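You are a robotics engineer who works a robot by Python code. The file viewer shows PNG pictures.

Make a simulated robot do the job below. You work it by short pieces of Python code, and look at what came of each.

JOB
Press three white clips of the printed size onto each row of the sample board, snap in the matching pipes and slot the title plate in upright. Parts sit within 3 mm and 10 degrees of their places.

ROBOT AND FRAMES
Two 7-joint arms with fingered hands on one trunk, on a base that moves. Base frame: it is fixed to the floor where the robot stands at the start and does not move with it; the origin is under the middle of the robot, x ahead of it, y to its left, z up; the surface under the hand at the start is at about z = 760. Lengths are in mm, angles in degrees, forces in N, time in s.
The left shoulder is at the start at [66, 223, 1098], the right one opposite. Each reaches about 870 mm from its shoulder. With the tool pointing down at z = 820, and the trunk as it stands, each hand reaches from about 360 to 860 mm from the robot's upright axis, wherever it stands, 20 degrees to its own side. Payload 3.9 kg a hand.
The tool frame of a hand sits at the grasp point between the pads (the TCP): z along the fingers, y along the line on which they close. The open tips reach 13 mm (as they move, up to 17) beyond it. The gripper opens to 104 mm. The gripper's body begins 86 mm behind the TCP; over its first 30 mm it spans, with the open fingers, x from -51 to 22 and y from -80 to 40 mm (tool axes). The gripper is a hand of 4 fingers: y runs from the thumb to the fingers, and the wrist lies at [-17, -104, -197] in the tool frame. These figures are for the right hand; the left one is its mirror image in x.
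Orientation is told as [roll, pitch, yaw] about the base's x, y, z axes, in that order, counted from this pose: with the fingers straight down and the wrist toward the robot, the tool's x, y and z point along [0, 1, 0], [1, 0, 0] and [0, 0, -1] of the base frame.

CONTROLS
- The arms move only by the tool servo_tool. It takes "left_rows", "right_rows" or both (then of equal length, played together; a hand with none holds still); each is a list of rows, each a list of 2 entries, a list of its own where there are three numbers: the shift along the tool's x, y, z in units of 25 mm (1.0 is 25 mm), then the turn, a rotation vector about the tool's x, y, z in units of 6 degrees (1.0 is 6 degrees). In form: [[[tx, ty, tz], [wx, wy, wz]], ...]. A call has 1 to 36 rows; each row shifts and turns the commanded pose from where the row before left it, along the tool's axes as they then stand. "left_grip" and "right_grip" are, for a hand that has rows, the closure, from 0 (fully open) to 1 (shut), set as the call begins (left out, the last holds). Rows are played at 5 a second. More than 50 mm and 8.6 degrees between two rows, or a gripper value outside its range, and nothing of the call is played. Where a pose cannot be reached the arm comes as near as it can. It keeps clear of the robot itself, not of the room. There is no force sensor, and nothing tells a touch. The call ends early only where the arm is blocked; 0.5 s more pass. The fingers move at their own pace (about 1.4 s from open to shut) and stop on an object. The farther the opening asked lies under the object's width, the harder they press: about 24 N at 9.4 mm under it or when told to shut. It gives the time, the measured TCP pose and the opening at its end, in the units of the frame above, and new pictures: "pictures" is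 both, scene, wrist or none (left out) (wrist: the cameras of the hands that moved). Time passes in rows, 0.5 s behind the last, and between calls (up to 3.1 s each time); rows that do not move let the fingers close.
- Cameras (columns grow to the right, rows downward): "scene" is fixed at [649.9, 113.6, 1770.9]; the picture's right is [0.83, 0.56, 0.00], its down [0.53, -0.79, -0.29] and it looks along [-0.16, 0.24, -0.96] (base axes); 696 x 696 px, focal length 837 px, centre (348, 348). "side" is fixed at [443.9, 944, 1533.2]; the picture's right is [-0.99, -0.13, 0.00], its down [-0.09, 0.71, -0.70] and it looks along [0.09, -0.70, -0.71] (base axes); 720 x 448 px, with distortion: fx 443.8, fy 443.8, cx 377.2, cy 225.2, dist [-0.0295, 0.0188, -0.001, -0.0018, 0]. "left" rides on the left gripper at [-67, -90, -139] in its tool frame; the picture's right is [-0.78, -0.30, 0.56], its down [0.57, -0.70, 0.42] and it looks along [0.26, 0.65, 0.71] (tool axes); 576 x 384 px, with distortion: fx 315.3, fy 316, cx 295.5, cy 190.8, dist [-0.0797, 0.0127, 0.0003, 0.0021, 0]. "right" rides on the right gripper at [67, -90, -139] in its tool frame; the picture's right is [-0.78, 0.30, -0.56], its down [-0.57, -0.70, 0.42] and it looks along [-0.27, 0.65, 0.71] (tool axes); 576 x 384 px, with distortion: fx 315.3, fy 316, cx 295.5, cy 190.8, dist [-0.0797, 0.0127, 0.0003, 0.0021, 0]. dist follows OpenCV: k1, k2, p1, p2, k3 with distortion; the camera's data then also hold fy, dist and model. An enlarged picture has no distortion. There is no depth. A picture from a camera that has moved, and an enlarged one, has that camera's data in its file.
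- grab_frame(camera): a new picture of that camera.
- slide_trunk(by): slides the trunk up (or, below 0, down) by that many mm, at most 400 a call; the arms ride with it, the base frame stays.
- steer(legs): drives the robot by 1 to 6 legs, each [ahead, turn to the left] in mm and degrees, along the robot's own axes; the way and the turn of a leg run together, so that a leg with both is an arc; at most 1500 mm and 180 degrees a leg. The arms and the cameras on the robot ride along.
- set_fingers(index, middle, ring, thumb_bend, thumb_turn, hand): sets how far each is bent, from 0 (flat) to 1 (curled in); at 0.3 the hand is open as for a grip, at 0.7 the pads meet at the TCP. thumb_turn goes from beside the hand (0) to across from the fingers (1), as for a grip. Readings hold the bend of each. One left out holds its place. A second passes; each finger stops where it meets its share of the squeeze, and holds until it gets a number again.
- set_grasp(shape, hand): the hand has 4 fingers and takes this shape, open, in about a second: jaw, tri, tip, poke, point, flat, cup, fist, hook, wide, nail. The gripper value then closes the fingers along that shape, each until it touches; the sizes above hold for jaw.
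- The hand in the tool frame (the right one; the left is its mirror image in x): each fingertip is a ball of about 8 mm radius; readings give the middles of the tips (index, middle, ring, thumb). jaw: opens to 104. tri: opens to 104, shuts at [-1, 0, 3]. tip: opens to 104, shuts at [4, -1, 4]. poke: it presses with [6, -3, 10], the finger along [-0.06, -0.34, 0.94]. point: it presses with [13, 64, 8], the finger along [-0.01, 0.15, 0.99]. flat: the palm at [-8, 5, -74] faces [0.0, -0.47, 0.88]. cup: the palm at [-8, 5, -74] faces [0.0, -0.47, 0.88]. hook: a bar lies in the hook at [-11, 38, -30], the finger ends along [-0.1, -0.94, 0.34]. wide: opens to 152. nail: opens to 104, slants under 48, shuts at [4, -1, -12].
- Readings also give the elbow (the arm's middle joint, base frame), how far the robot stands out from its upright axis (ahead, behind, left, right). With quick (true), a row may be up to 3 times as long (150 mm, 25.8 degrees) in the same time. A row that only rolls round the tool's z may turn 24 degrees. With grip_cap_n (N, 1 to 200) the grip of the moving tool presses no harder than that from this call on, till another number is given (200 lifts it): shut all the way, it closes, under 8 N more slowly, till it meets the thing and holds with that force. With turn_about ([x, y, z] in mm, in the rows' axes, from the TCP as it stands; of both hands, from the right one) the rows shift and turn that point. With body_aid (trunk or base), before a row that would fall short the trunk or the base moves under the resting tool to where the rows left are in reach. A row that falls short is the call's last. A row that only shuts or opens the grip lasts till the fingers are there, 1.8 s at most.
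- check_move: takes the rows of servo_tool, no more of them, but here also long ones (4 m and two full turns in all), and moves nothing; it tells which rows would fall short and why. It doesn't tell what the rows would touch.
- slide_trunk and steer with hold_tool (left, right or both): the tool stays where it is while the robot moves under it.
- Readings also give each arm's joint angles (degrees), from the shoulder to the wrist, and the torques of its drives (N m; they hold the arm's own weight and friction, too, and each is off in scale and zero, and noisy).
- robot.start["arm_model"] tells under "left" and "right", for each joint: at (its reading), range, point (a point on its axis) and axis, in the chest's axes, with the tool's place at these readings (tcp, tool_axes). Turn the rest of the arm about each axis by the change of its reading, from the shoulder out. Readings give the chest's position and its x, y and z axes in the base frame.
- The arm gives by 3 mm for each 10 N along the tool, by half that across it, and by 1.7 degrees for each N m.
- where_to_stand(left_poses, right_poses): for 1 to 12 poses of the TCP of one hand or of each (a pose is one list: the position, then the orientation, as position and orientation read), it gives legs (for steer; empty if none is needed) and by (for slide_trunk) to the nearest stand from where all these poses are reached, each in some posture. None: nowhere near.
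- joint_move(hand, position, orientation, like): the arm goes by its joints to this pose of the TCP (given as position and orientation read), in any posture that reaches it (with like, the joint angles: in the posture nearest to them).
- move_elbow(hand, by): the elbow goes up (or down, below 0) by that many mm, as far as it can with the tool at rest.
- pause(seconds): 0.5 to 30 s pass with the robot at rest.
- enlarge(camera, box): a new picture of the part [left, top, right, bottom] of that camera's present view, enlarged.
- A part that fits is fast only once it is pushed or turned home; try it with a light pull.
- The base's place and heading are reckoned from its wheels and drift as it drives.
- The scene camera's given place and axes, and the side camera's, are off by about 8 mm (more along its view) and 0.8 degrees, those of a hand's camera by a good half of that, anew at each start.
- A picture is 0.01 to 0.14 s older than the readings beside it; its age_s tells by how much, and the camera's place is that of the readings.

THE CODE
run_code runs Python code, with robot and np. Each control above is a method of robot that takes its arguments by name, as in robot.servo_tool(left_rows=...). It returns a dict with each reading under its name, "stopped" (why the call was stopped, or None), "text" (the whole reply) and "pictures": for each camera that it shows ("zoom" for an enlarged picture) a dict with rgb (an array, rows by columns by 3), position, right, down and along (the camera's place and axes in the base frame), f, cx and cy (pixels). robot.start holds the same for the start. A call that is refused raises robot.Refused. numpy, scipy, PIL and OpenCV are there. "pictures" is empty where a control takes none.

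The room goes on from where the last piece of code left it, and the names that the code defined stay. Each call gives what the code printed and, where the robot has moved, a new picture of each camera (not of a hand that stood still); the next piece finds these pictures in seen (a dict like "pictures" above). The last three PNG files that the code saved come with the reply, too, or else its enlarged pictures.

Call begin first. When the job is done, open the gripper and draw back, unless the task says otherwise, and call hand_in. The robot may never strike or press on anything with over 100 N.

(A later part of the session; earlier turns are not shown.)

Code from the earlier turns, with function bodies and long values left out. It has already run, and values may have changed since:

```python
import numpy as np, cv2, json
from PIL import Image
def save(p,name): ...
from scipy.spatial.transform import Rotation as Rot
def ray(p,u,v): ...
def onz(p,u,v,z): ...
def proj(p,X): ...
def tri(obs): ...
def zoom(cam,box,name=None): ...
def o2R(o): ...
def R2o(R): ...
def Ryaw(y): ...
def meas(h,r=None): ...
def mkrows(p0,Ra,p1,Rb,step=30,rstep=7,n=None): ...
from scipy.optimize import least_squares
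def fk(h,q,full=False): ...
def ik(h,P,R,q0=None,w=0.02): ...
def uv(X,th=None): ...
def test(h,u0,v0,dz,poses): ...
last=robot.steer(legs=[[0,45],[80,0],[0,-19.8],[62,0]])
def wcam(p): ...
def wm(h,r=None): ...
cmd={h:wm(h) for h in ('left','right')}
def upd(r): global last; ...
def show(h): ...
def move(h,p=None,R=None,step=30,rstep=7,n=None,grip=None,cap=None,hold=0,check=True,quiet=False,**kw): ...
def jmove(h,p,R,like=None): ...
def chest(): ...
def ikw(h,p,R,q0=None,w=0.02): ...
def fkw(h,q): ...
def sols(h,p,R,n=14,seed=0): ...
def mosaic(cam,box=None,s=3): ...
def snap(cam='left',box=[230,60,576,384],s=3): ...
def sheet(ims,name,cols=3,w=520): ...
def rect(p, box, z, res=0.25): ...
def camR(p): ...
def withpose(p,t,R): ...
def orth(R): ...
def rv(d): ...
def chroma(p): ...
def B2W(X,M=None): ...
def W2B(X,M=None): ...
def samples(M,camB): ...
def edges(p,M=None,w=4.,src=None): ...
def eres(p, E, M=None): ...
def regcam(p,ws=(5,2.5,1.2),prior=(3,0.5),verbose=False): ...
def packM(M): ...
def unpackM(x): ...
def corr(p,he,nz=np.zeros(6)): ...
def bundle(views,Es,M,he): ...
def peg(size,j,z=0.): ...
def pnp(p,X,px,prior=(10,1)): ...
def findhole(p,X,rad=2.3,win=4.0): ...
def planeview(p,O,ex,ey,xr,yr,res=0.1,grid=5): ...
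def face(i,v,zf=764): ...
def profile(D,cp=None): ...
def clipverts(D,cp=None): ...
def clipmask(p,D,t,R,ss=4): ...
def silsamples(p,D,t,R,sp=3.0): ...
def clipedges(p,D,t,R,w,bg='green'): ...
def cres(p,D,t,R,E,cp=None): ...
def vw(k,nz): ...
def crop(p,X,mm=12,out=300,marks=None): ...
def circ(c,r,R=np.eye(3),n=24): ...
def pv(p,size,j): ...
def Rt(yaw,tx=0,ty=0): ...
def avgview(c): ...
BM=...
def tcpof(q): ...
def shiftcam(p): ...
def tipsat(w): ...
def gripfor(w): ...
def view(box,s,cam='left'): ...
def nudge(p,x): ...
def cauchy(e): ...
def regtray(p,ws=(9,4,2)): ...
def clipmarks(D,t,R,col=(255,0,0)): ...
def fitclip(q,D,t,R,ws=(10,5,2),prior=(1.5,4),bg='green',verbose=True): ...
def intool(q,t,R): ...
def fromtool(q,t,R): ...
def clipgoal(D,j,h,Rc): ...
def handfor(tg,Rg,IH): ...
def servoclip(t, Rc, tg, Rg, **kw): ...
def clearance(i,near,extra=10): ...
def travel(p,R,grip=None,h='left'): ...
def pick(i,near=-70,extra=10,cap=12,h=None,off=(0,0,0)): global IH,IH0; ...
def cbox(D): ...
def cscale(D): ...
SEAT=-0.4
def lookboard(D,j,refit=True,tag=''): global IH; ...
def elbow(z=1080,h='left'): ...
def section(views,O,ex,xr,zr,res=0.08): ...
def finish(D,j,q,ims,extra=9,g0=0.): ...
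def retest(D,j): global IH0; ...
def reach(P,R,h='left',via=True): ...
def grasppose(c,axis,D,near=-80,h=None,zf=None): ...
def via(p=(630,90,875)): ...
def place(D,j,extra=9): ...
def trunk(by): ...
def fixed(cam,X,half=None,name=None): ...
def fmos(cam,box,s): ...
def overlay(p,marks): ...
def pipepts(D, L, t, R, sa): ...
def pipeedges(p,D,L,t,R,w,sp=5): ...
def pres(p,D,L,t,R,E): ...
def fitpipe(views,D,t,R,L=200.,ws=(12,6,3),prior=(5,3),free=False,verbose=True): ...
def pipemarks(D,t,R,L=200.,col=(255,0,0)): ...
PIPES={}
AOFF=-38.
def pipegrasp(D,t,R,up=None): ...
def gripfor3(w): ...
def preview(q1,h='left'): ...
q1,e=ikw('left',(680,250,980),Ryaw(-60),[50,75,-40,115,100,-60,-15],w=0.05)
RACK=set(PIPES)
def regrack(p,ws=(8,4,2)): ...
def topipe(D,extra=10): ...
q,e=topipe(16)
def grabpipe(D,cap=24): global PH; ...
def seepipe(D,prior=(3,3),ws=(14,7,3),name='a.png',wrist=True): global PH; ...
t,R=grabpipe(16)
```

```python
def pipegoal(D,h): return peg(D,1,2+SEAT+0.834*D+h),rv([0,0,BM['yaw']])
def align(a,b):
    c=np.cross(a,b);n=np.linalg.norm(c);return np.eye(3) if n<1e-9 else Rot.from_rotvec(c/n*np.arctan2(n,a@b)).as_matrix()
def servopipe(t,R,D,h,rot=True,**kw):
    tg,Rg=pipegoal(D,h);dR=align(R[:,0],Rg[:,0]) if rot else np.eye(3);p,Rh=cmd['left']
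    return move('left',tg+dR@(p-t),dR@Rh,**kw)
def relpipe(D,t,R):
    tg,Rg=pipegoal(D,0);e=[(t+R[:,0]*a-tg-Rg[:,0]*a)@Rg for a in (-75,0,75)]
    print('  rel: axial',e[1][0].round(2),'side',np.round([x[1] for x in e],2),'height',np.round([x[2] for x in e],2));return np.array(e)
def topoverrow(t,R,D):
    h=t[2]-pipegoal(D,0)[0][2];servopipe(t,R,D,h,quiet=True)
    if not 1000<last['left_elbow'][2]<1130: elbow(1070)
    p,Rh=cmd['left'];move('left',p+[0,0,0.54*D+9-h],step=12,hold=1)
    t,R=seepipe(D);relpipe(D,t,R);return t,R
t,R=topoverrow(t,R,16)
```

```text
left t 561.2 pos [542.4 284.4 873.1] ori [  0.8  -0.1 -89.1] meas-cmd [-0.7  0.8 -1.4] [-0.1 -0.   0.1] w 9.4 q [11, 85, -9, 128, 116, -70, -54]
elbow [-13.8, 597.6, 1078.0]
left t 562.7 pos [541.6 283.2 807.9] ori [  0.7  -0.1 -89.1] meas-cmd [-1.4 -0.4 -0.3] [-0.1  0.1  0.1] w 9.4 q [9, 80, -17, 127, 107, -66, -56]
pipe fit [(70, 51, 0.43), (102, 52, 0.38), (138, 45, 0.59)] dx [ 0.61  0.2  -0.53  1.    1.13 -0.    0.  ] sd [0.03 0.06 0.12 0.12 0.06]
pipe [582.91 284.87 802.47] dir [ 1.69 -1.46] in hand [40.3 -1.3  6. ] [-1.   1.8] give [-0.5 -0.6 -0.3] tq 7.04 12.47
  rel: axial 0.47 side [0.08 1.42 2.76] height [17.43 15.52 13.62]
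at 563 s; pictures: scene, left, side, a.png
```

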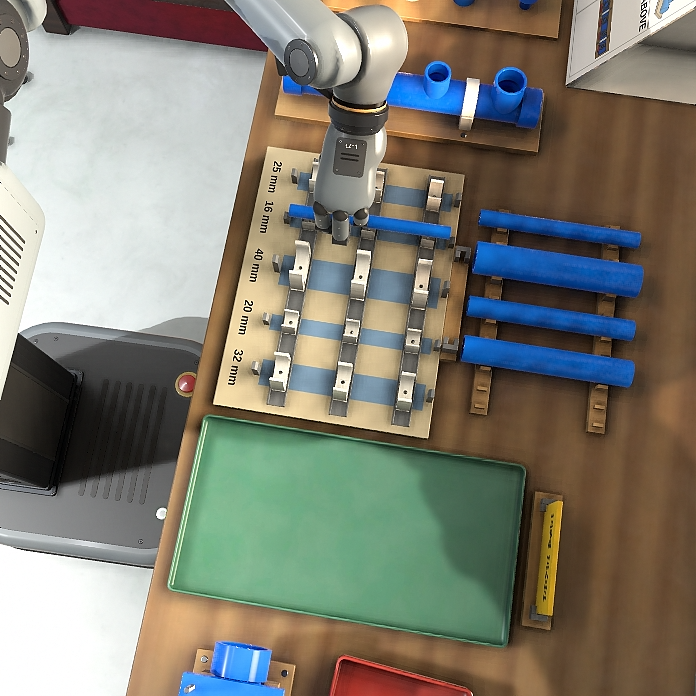

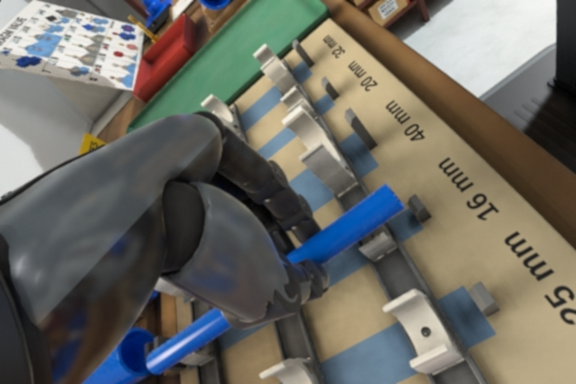

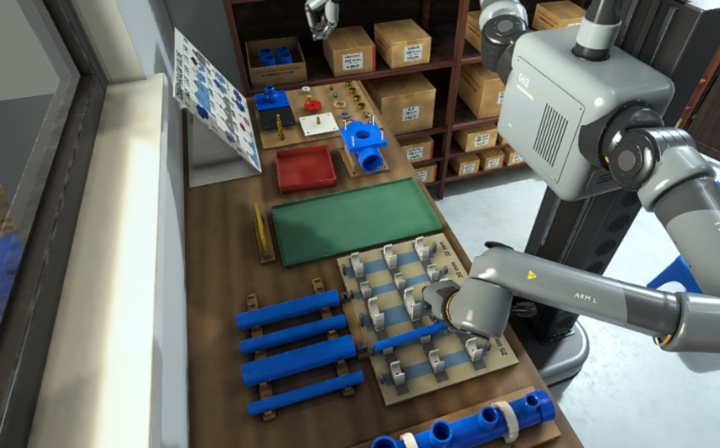

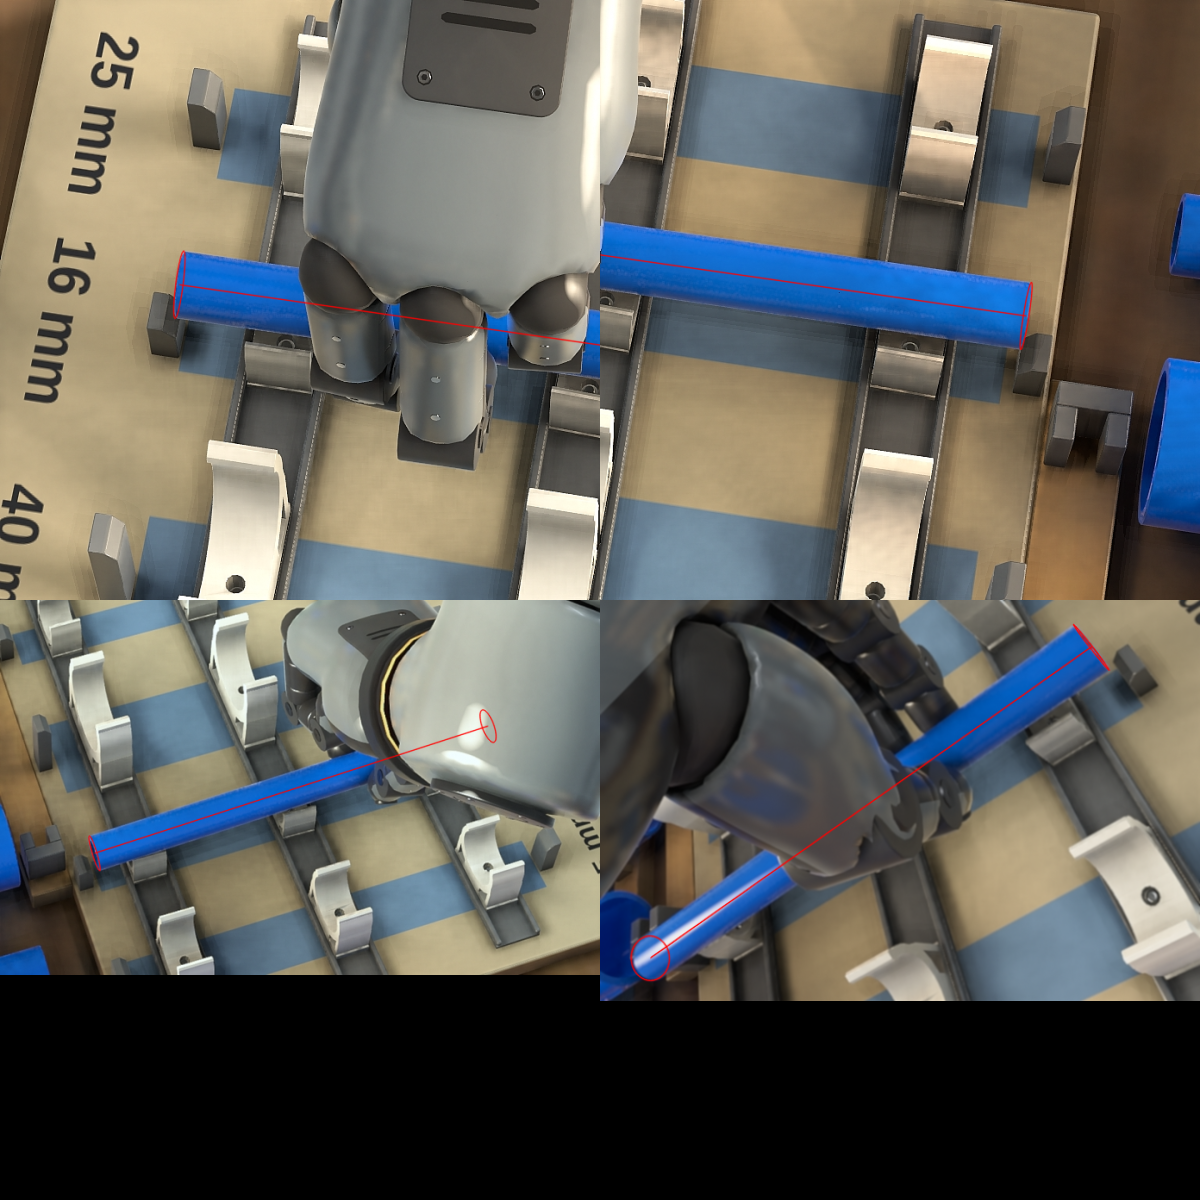

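```python
servopipe(t,R,16,11,step=2,hold=1,quiet=True);t,R=seepipe(16,ws=(8,4,2));e=relpipe(16,t,R)
servopipe(t,R,16,8,rot=False,step=1.5,hold=1,quiet=True);t,R=seepipe(16,ws=(8,4,2));e=relpipe(16,t,R)
```

```text
pipe fit [(67, 50, 0.46), (90, 48, 0.26), (135, 43, 0.48)] dx [-0.76 -0.51  0.95  0.53 -0.05 -0.    0.  ] sd [0.02 0.04 0.08 0.08 0.04]
pipe [581.99 283.84 798.55] dir [ 0.71 -0.03] in hand [40.3 -0.9  6.5] [-0.8  2. ] give [-1.   0.1  0.8] tq 6.7 11.81
  rel: axial -0.46 side [0.35 0.4  0.45] height [11.64 11.61 11.57]
pipe fit [(65, 49, 0.47), (88, 46, 0.28), (128, 37, 0.59)] dx [-0.13  1.06  0.85  0.29  0.08 -0.    0.  ] sd [0.02 0.04 0.08 0.09 0.04]
pipe [582.17 283.79 795.45] dir [ 0.76 -0.08] in hand [40.3 -1.2  6.3] [-1.1  2. ] give [-1.3  0.2  1.1] tq 7.32 11.54
  rel: axial -0.28 side [0.23 0.35 0.47] height [8.6  8.51 8.41]
at 565 s; pictures: scene, left, side, a.png
```

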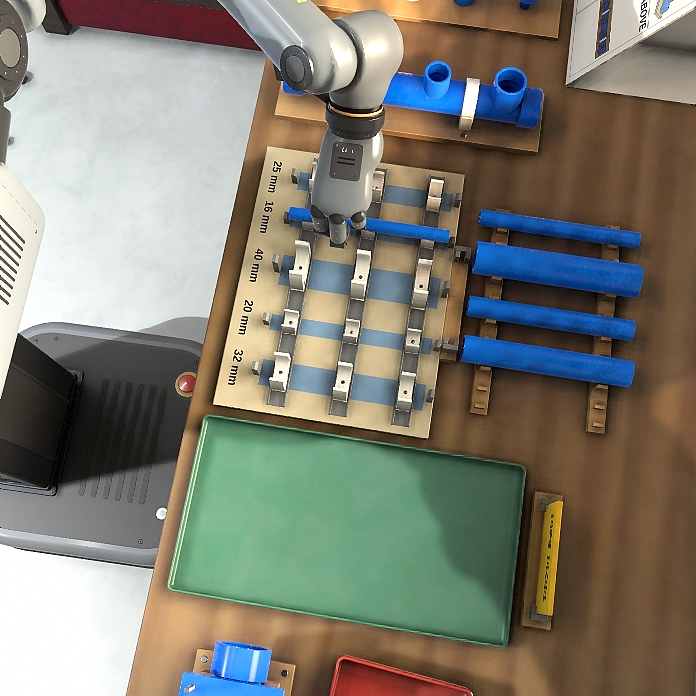

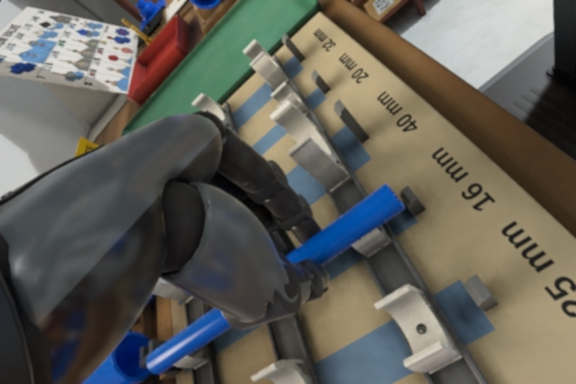

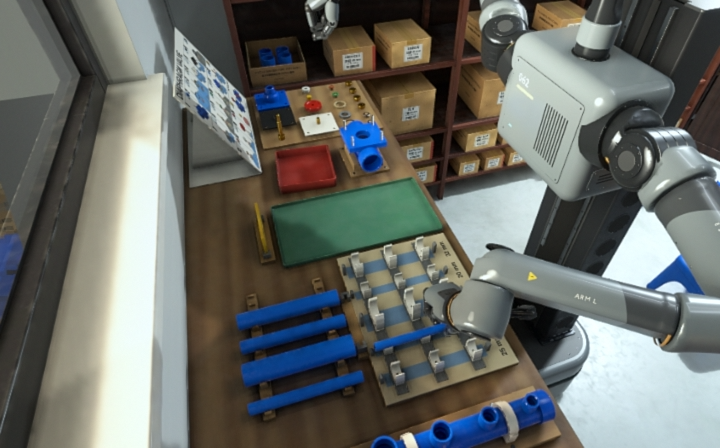

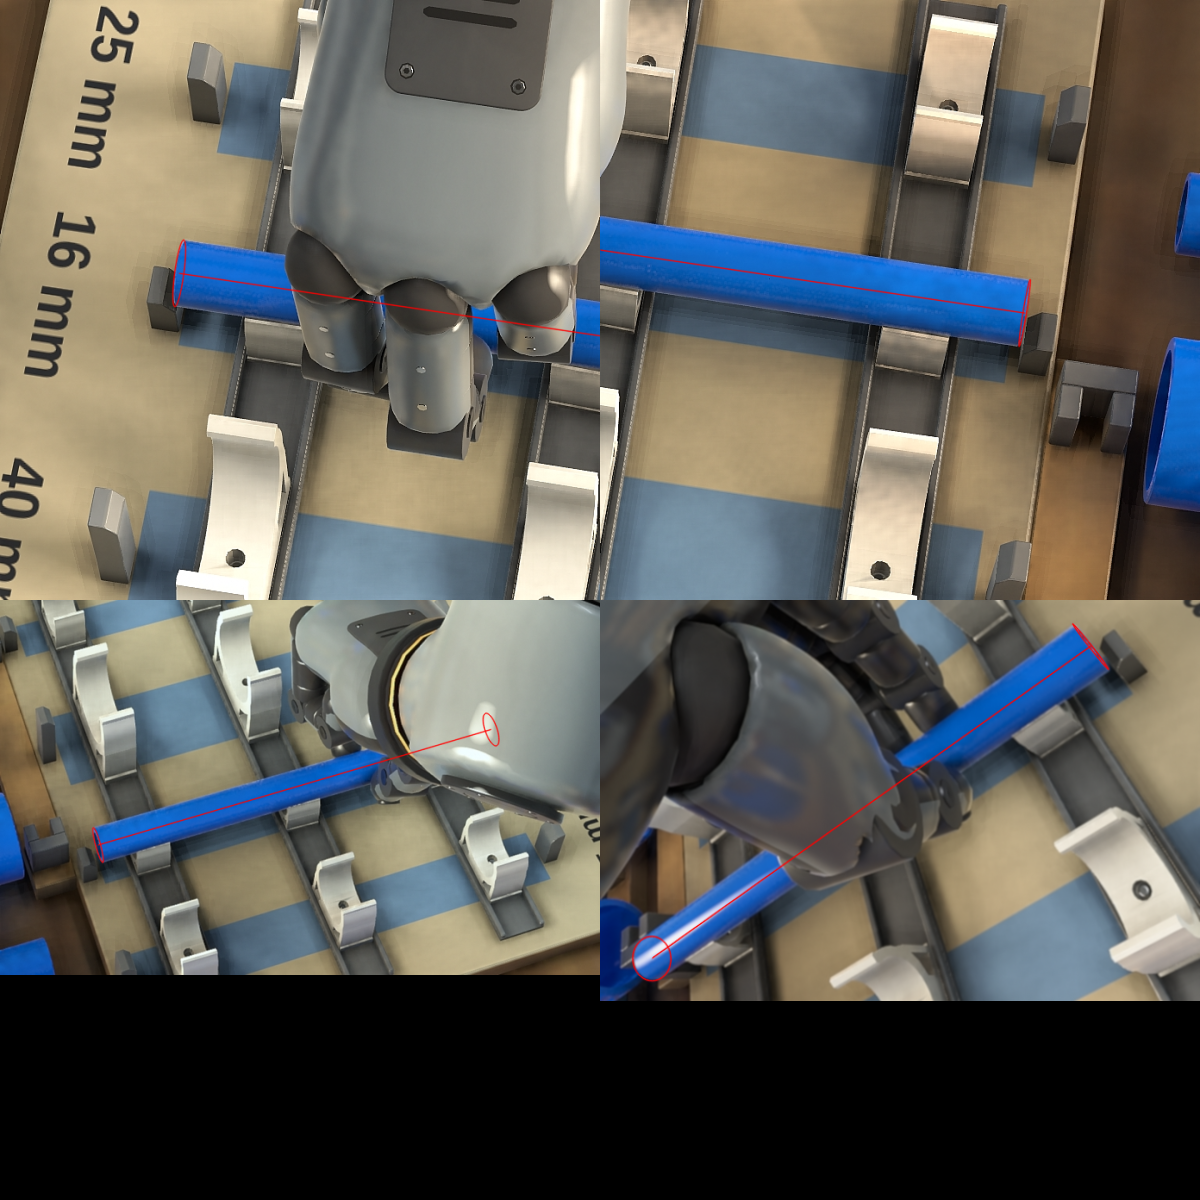

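```python
for k in range(4):
    move('left',cmd['left'][0]+[0,0,-2.5],step=1,hold=1,quiet=True);t,R=seepipe(16,ws=(10,5,2));e=relpipe(16,t,R)
    if (t-(cmd['left'][0]+cmd['left'][1]@PH[0]))[2]>7 or e[:,2].max()<0.7: break
```

```text
pipe fit [(60, 50, 0.66), (84, 48, 0.29), (130, 48, 0.54)] dx [-0.16  0.95  0.85  0.4  -0.1  -0.    0.  ] sd [0.02 0.05 0.1  0.1  0.05]
pipe [583.37 283.4  792.52] dir [ 0.82 -0.21] in hand [40.3 -1.9  5.7] [-0.7  2.5] give [-0.1 -0.9  0.1] tq 6.99 11.59
  rel: axial 0.91 side [-0.26 -0.06  0.15] height [5.85 5.57 5.3 ]
pipe fit [(60, 50, 0.53), (89, 49, 0.31), (118, 41, 0.44)] dx [-0.45 -0.14 -0.5  -0.06  0.31 -0.    0.  ] sd [0.02 0.04 0.09 0.09 0.04]
pipe [583.4  283.44 790.28] dir [ 0.84 -0.16] in hand [40.3 -1.6  6.1] [-0.7  2.2] give [-0.1 -0.6  0.7] tq 7.24 11.94
  rel: axial 0.95 side [-0.24 -0.01  0.21] height [3.55 3.33 3.12]
pipe fit [(58, 49, 0.57), (82, 45, 0.35), (117, 38, 0.75)] dx [ 0.47 -1.11  0.64  0.2   0.29 -0.    0.  ] sd [0.03 0.05 0.1  0.11 0.05]
pipe [583.47 283.41 788.77] dir [ 0.9  -0.28] in hand [40.4 -1.6  6.2] [-0.7  2.2] give [-0.1 -0.5  1.8] tq 7.4 11.91
  rel: axial 1.01 side [-0.36 -0.05  0.26] height [2.19 1.82 1.45]
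pipe fit [(58, 49, 0.49), (75, 47, 0.3), (106, 33, 0.68)] dx [-0.81 -0.54  1.22  0.17  0.37 -0.    0.  ] sd [0.02 0.05 0.09 0.1  0.05]
pipe [582.56 283.36 787.8 ] dir [ 0.91 -0.19] in hand [40.2 -1.7  5.4] [-0.6  2.2] give [-0.7 -0.7  2.6] tq 7.42 10.57
  rel: axial 0.11 side [-0.4  -0.09  0.23] height [1.1  0.85 0.61]
at 568 s; pictures: scene, left, side, a.png
```

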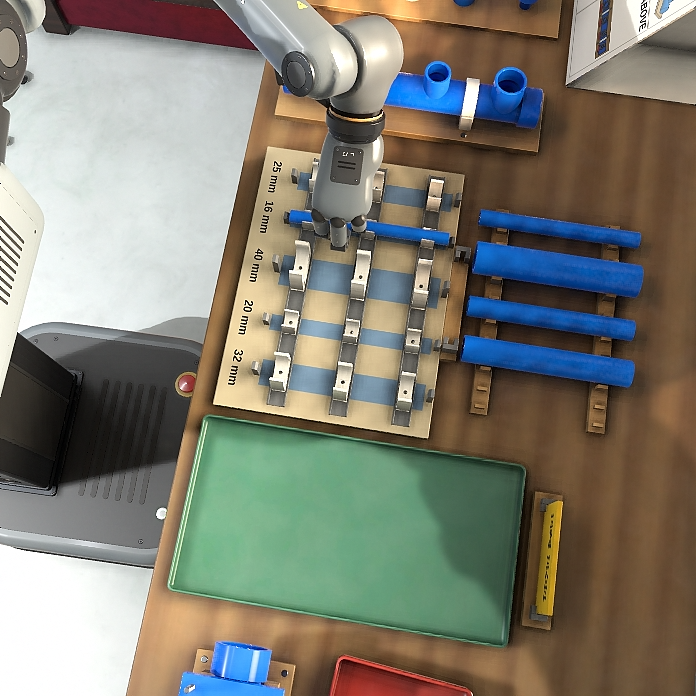

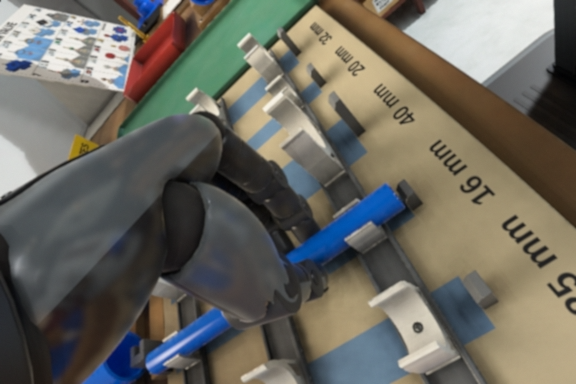

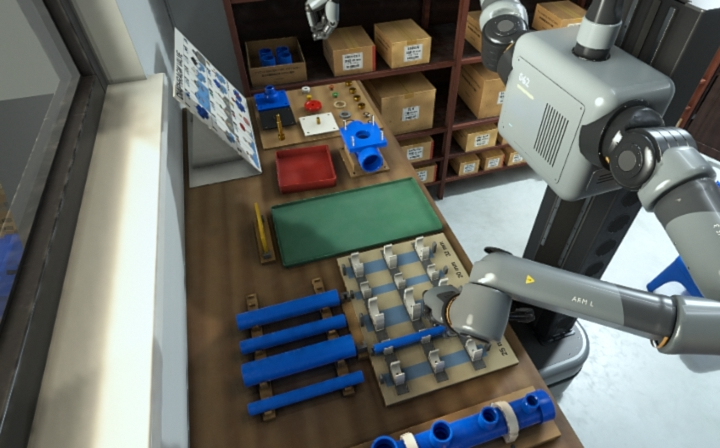

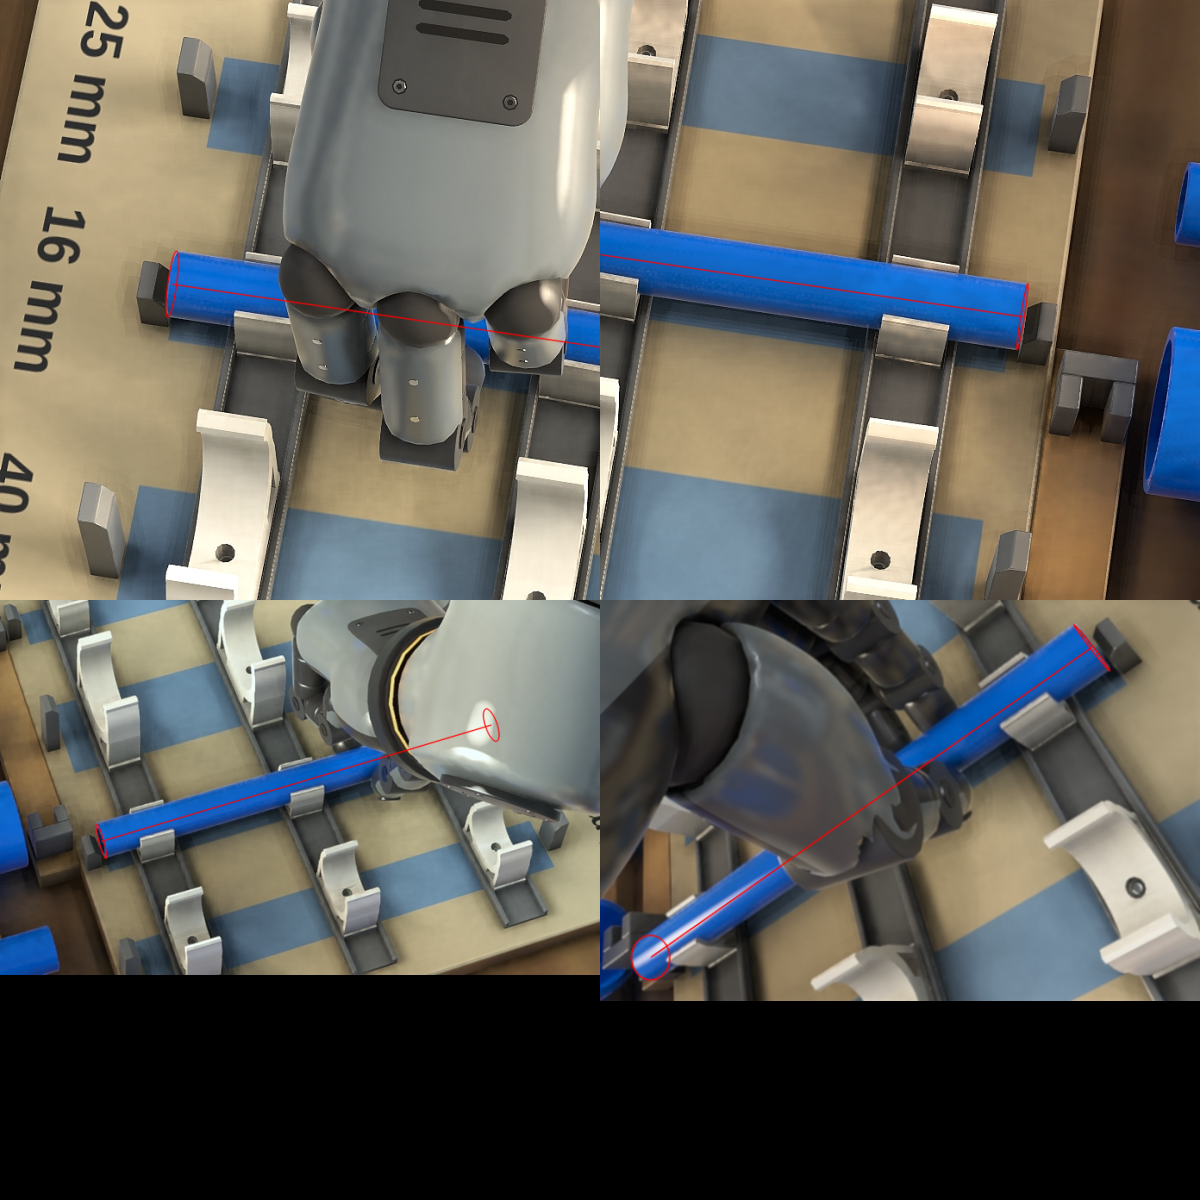

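```python
def stepz(dz,D,name=None):
    move('left',cmd['left'][0]+[0,0,dz],step=1.3,hold=1,quiet=True);t,R=seepipe(D,ws=(10,5,2),name=name);return t,R,relpipe(D,t,R),(t-(cmd['left'][0]+cmd['left'][1]@PH[0]))[2]
for dz in (-2,-2): t,R,e,g=stepz(dz,16)
print('pull');t,R,e,g=stepz(g-0.7+0.5,16);t,R,e,g=stepz(2.2,16,'a.png')
```

```text
pipe fit [(58, 49, 0.53), (74, 48, 0.3), (106, 31, 0.62)] dx [-0.65 -0.57  0.88  0.25  0.42 -0.    0.  ] sd [0.02 0.05 0.09 0.11 0.05]
pipe [582.57 283.39 787.77] dir [ 0.9  -0.17] in hand [40.1 -1.9  4.9] [-0.6  2.2] give [-0.6 -0.8  4.1] tq 6.3 9.46
  rel: axial 0.11 side [-0.36 -0.06  0.24] height [1.04 0.82 0.6 ]
pipe fit [(58, 49, 0.47), (74, 45, 0.39), (114, 38, 0.6)] dx [ 0.51 -0.58  1.1   0.14  0.35 -0.    0.  ] sd [0.03 0.05 0.09 0.1  0.05]
pipe [582.54 283.36 787.82] dir [0.79 0.05] in hand [40.  -1.8  4.5] [-0.7  2.2] give [-0.5 -0.8  5.7] tq 5.24 7.8
  rel: axial 0.08 side [-0.25 -0.08  0.08] height [0.8  0.87 0.94]
pull
pipe fit [(58, 49, 0.46), (77, 47, 0.32), (113, 36, 0.78)] dx [ 0.29 -0.65 -1.67  0.03  0.31 -0.    0.  ] sd [0.02 0.05 0.1  0.1  0.05]
pipe [582.56 283.31 787.91] dir [ 0.82 -0.05] in hand [40.2 -1.6  5.7] [-0.7  1.8] give [-0.8 -0.7  1.5] tq 7.3 12.1
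  rel: axial 0.1 side [-0.34 -0.14  0.07] height [1.03 0.97 0.9 ]
pipe fit [(57, 49, 0.51), (75, 45, 0.37), (111, 37, 0.66)] dx [-0.1  -0.7  -0.02  0.37  0.28 -0.    0.  ] sd [0.03 0.05 0.09 0.1  0.05]
pipe [582.55 283.33 787.85] dir [ 0.81 -0.11] in hand [40.2 -1.5  6.1] [-0.6  2. ] give [-0.8 -0.5 -0.3] tq 8.62 14.26
  rel: axial 0.1 side [-0.31 -0.12  0.07] height [1.04 0.9  0.76]
at 572 s; pictures: scene, side, a.png
```

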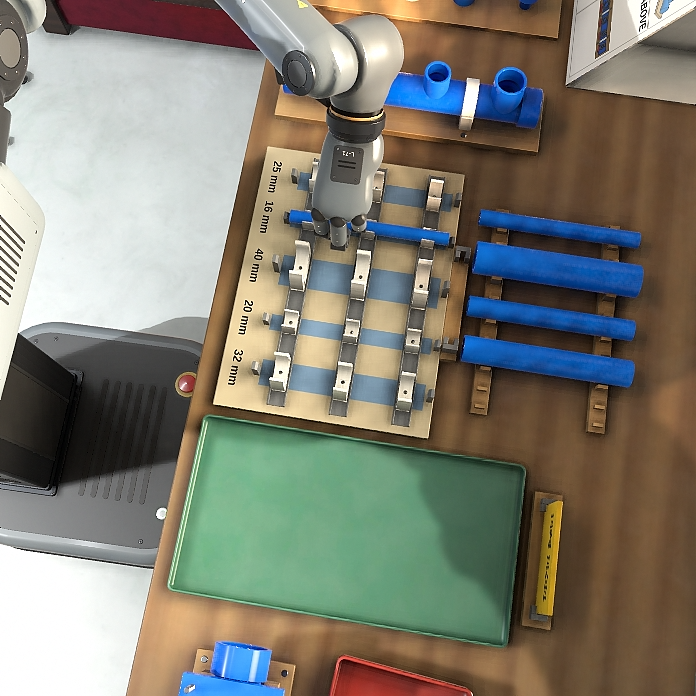

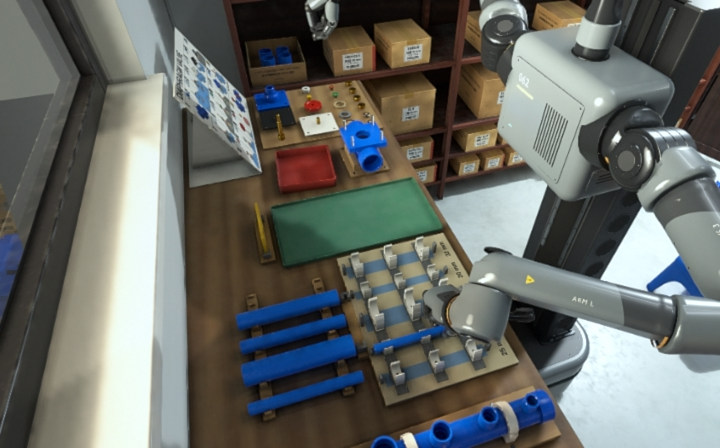

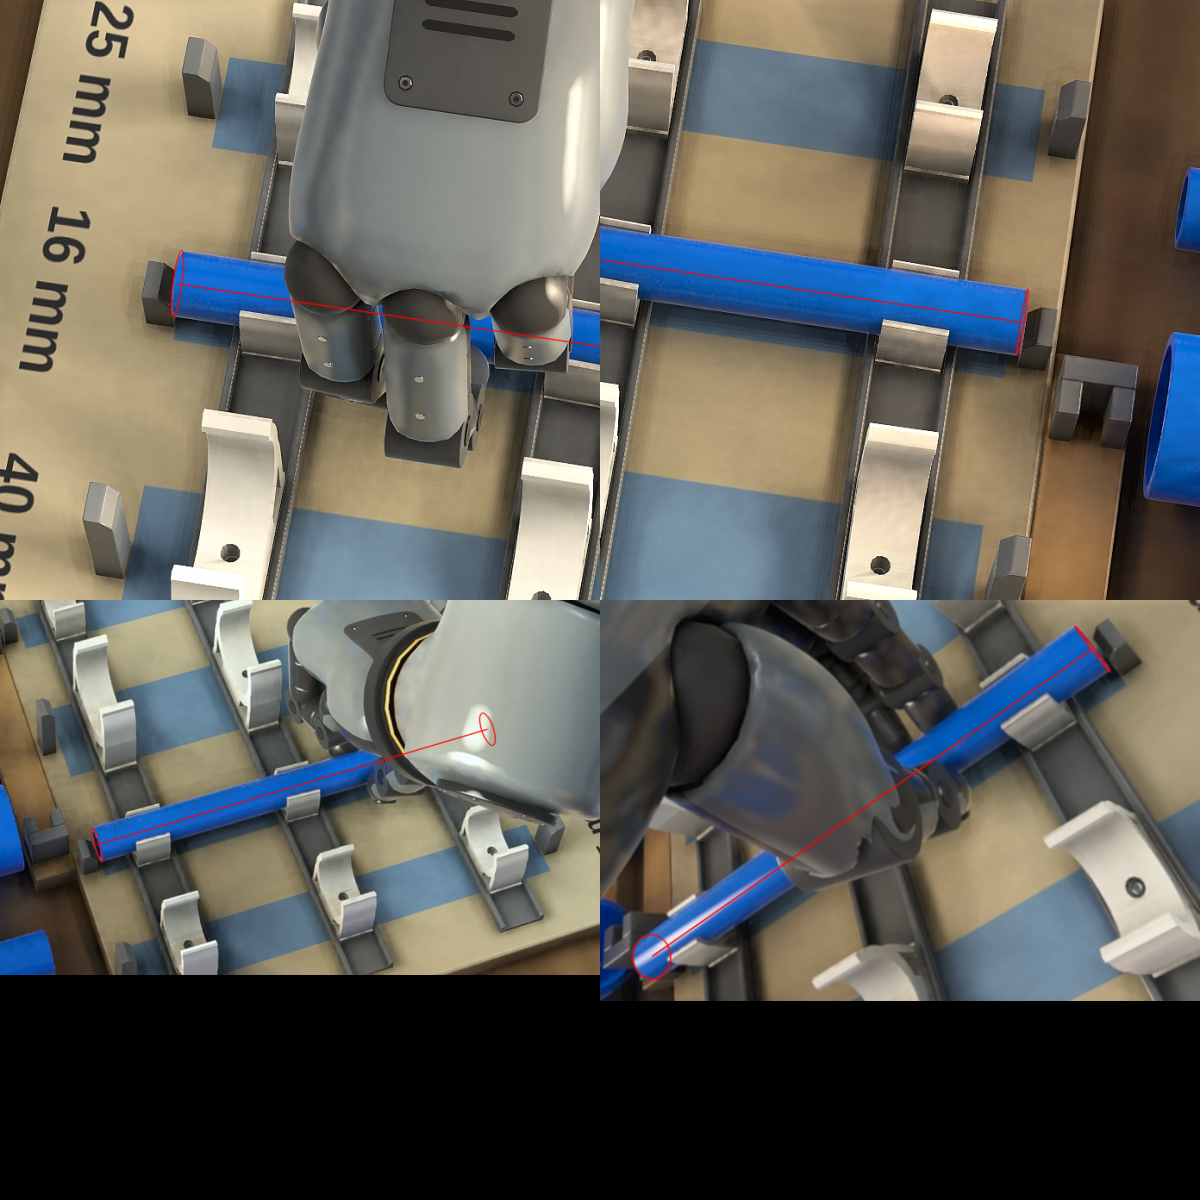

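```python
move('left',cmd['left'][0]+[0,0,-2.0],step=1.3,quiet=True)
def releasepipe(D,extra=9):
    move('left',grip=gripfor3(D+extra),hold=4,quiet=True)
    move('left',cmd['left'][0]+[0,0,D/2+16],step=6,quiet=True)
    move('left',np.r_[cmd['left'][0][:2],880],step=20)
releasepipe(16)
def pipegrasp(D,t,R,up=0.5):
    yaw=np.degrees(np.arctan2(R[1,0],R[0,0]))-90;Rh=Ryaw(yaw)
    return t+R[:,0]*AOFF+[0,0,up]-Rh@np.array([1.0,-0.6,3.7]),Rh
q,e=topipe(40);Image.fromarray(overlay(q,pipemarks(40,*PIPES[40]))).save('a.png')
z=fixed('side',pipegoal(16,0)[0],half=75,name='b.png')
```

```text
left t 576.7 pos [543.8 282.3 879.8] ori [  2.2   0.2 -90.2] meas-cmd [ 0.8 -0.2 -0.2] [0.2 0.  0. ] w 26.4 q [10, 86, -7, 129, 116, -70, -54]
left t 578.8 pos [778.2 264.9 880.3] ori [ -0.2  -0.1 -89.2] meas-cmd [-0.5 -0.8  0.3] [-0.1  0.2  0.1] w 50.3 q [60, 47, -36, 68, 100, -89, -64]
rack reg [(20, 89), (40, 84), (25, 42)] [ 0.18 -0.47 -0.77  0.01 -0.    0.02]
true-cmd [ 1.79 -1.52  0.26]
rack reg [(20, 78), (40, 44)] [-0.56  0.11  0.03  0.    0.    0.02]
at grasp [-1.29  1.03 -0.34]
at 583 s; pictures: scene, left, side, a.png, b.png
```

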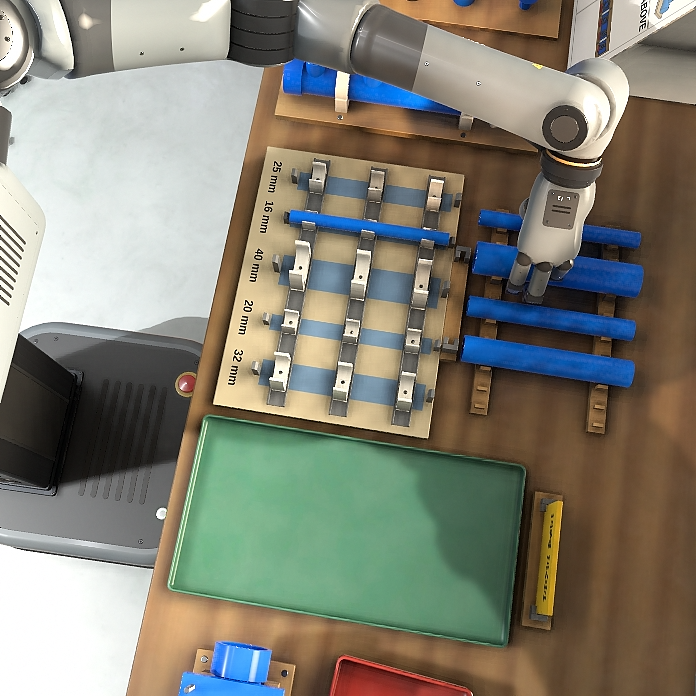

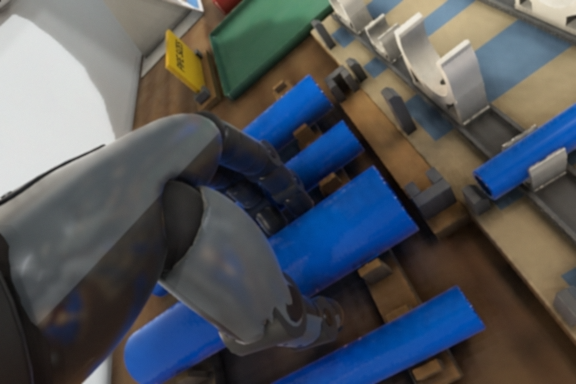

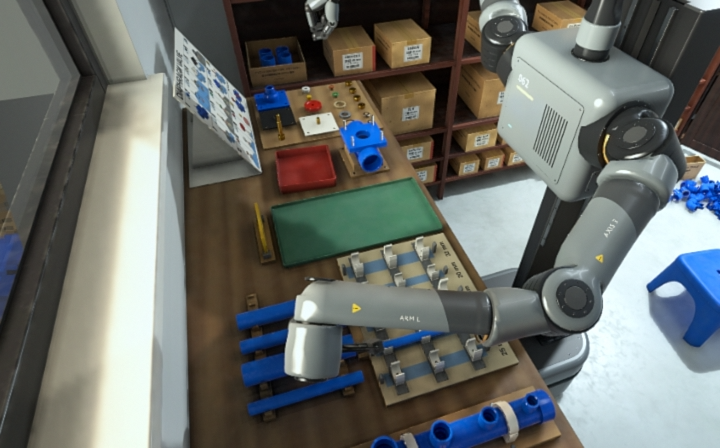

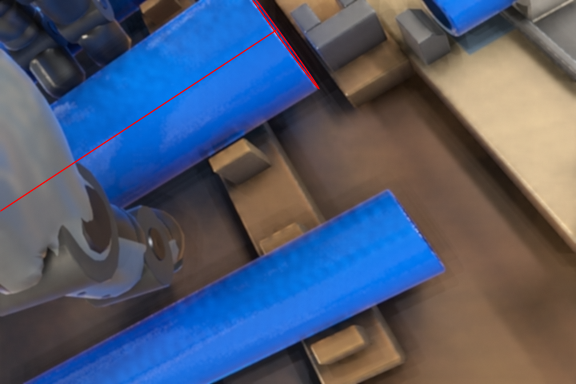

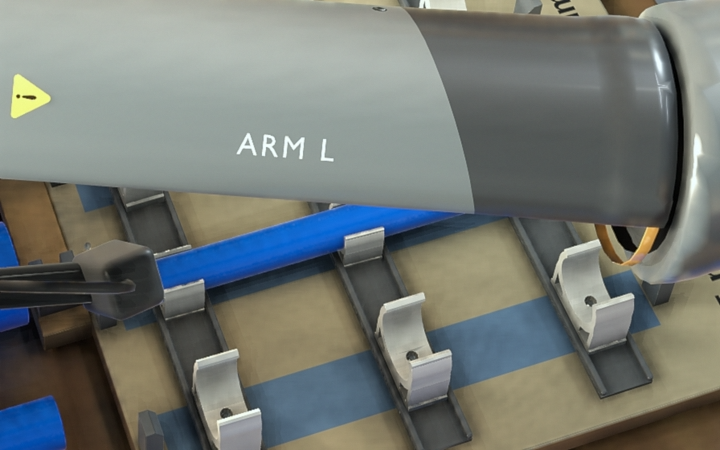

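```python
show('left')
move('left',cmd['left'][0]+[5.0,-0.7,0],step=2,quiet=True)
q=regrack(view([290,180,500,384],1.88));PH=intool(q,*PIPES[40]);print(PH[0])
r=move('left',grip=1.0,cap=200,hold=5);print(r['left_fingertips'])
RACK.discard(40)
move('left',cmd['left'][0]+[0,0,10],step=3,hold=1,quiet=True)
t,R=seepipe(40)
upd(robot.pause(seconds=2));t,R=seepipe(40)
```

```text
left t 582.6 pos [777.9 266.8 793.4] ori [ -0.1  -0.1 -89.2] meas-cmd [ 1.  -0.4 -0.9] [-0.1  0.1  0.1] w 50.3 q [54, 42, -38, 63, 97, -84, -71]
rack reg [(20, 90), (40, 38)] [-0.28 -0.65 -0.03  0.    0.    0.02]
[35.75 -0.54  4.69]
left t 585.3 pos [782.  265.2 795.8] ori [ -0.1  -0.1 -89.2] meas-cmd [ 0.1 -1.3  1.5] [-0.1  0.1  0.1] w 32.6 q [56, 42, -38, 61, 96, -84, -72]
[[-8.9, 24.0, 4.1], [10.8, 23.7, 2.6], [29.6, -6.3, -62.4], [0.0, -25.6, 2.7]]
pipe fit [(60, 38, 0.48), (84, 56, 0.35), (143, 85, 0.5)] dx [ 0.69 -0.13 -1.12  1.47 -0.15  0.   -0.  ] sd [0.04 0.04 0.09 0.07 0.03]
pipe [817.81 267.01 798.26] dir [ 0.5  -1.57] in hand [35.7 -1.1  6.3] [0.4 1.6] give [ 0.2 -1.   0.3] tq 16.44 10.58
pipe fit [(61, 39, 0.45), (83, 55, 0.39), (140, 86, 0.44)] dx [ 0.73 -0.79  0.5  -0.09  0.05  0.   -0.  ] sd [0.04 0.04 0.09 0.07 0.04]
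pipe [817.85 266.94 798.18] dir [ 0.48 -1.59] in hand [35.7 -1.   6.4] [0.3 1.6] give [ 0.2 -1.   0.3] tq 16.42 10.42
at 589 s; pictures: scene, left, side, a.png
```

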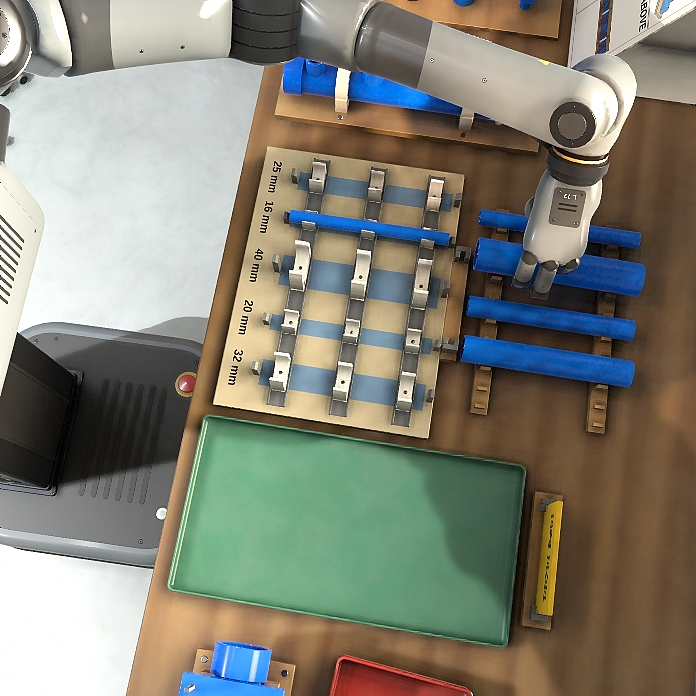

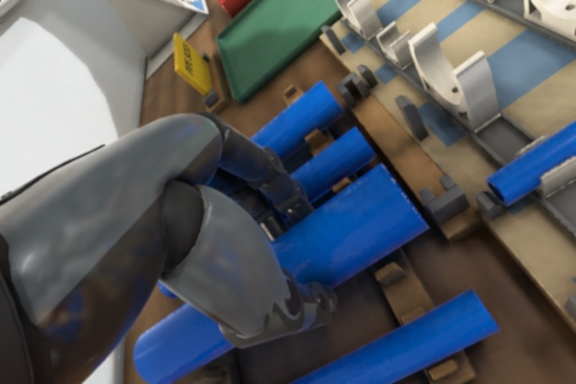

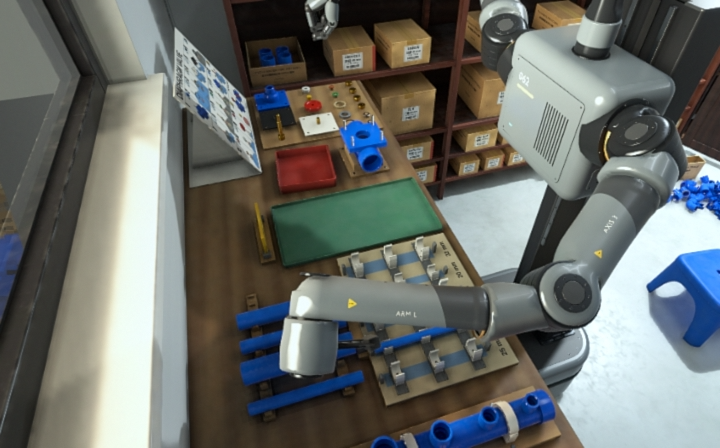

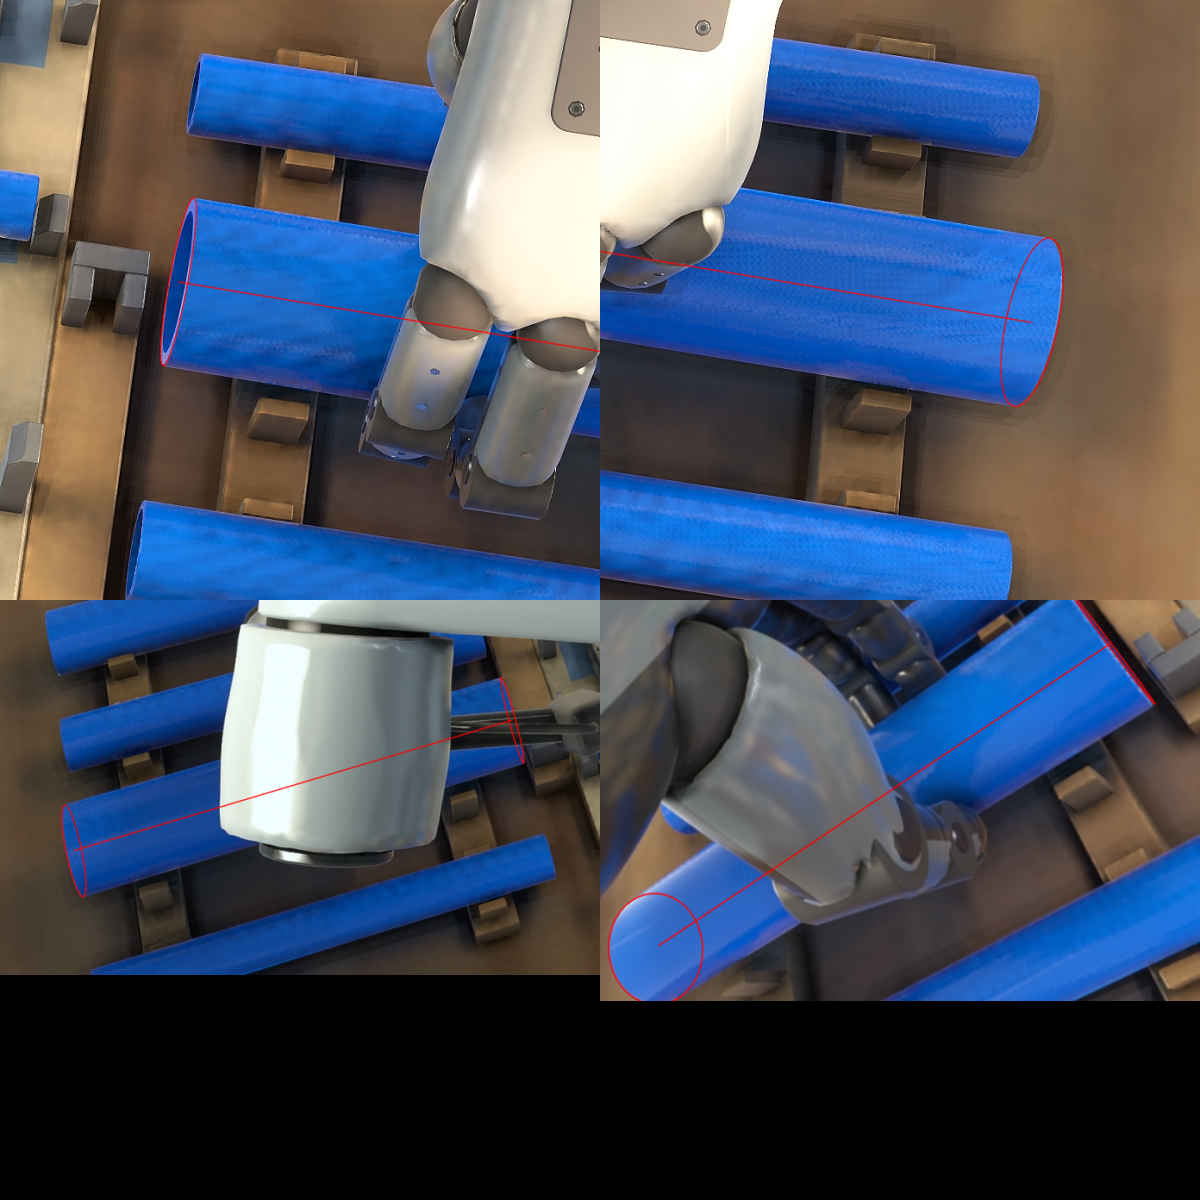

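```python
dz=888-cmd['left'][0][2];move('left',cmd['left'][0]+[0,0,dz],step=12,quiet=True);t=t+[0,0,dz]
def topoverrow(t,R,D):
    h=t[2]-pipegoal(D,0)[0][2];servopipe(t,R,D,h,step=18,quiet=True)
    if not 1000<last['left_elbow'][2]<1130: elbow(1070)
    p,Rh=cmd['left'];move('left',p+[0,0,0.54*D+12-h],step=10,hold=1)
    t,R=seepipe(D);relpipe(D,t,R);return t,R
t,R=topoverrow(t,R,40)
```

```text
left t 595.0 pos [546.6 216.1 847.1] ori [  1.6  -0.2 -89.2] meas-cmd [-0.5  0.2  1.4] [-0.2 -0.  -0.1] w 31.7 q [20, 76, -22, 133, 102, -67, -42]
pipe fit [(39, 39, 0.48), (56, 42, 0.38), (113, 50, 0.67)] dx [ 0.94  0.13 -0.76  0.82  0.11 -0.    0.  ] sd [0.03 0.16 0.16 0.14 0.13]
pipe [584.08 217.63 840.71] dir [ 0.58 -0.76] in hand [37.1 -0.2  7.7] [0.5 1.9] give [-0.4  0.9  1.7] tq 7.81 11.97
  rel: axial 0.85 side [1.23 1.12 1.  ] height [34.74 33.75 32.75]
at 595 s; pictures: scene, left, side, a.png
```

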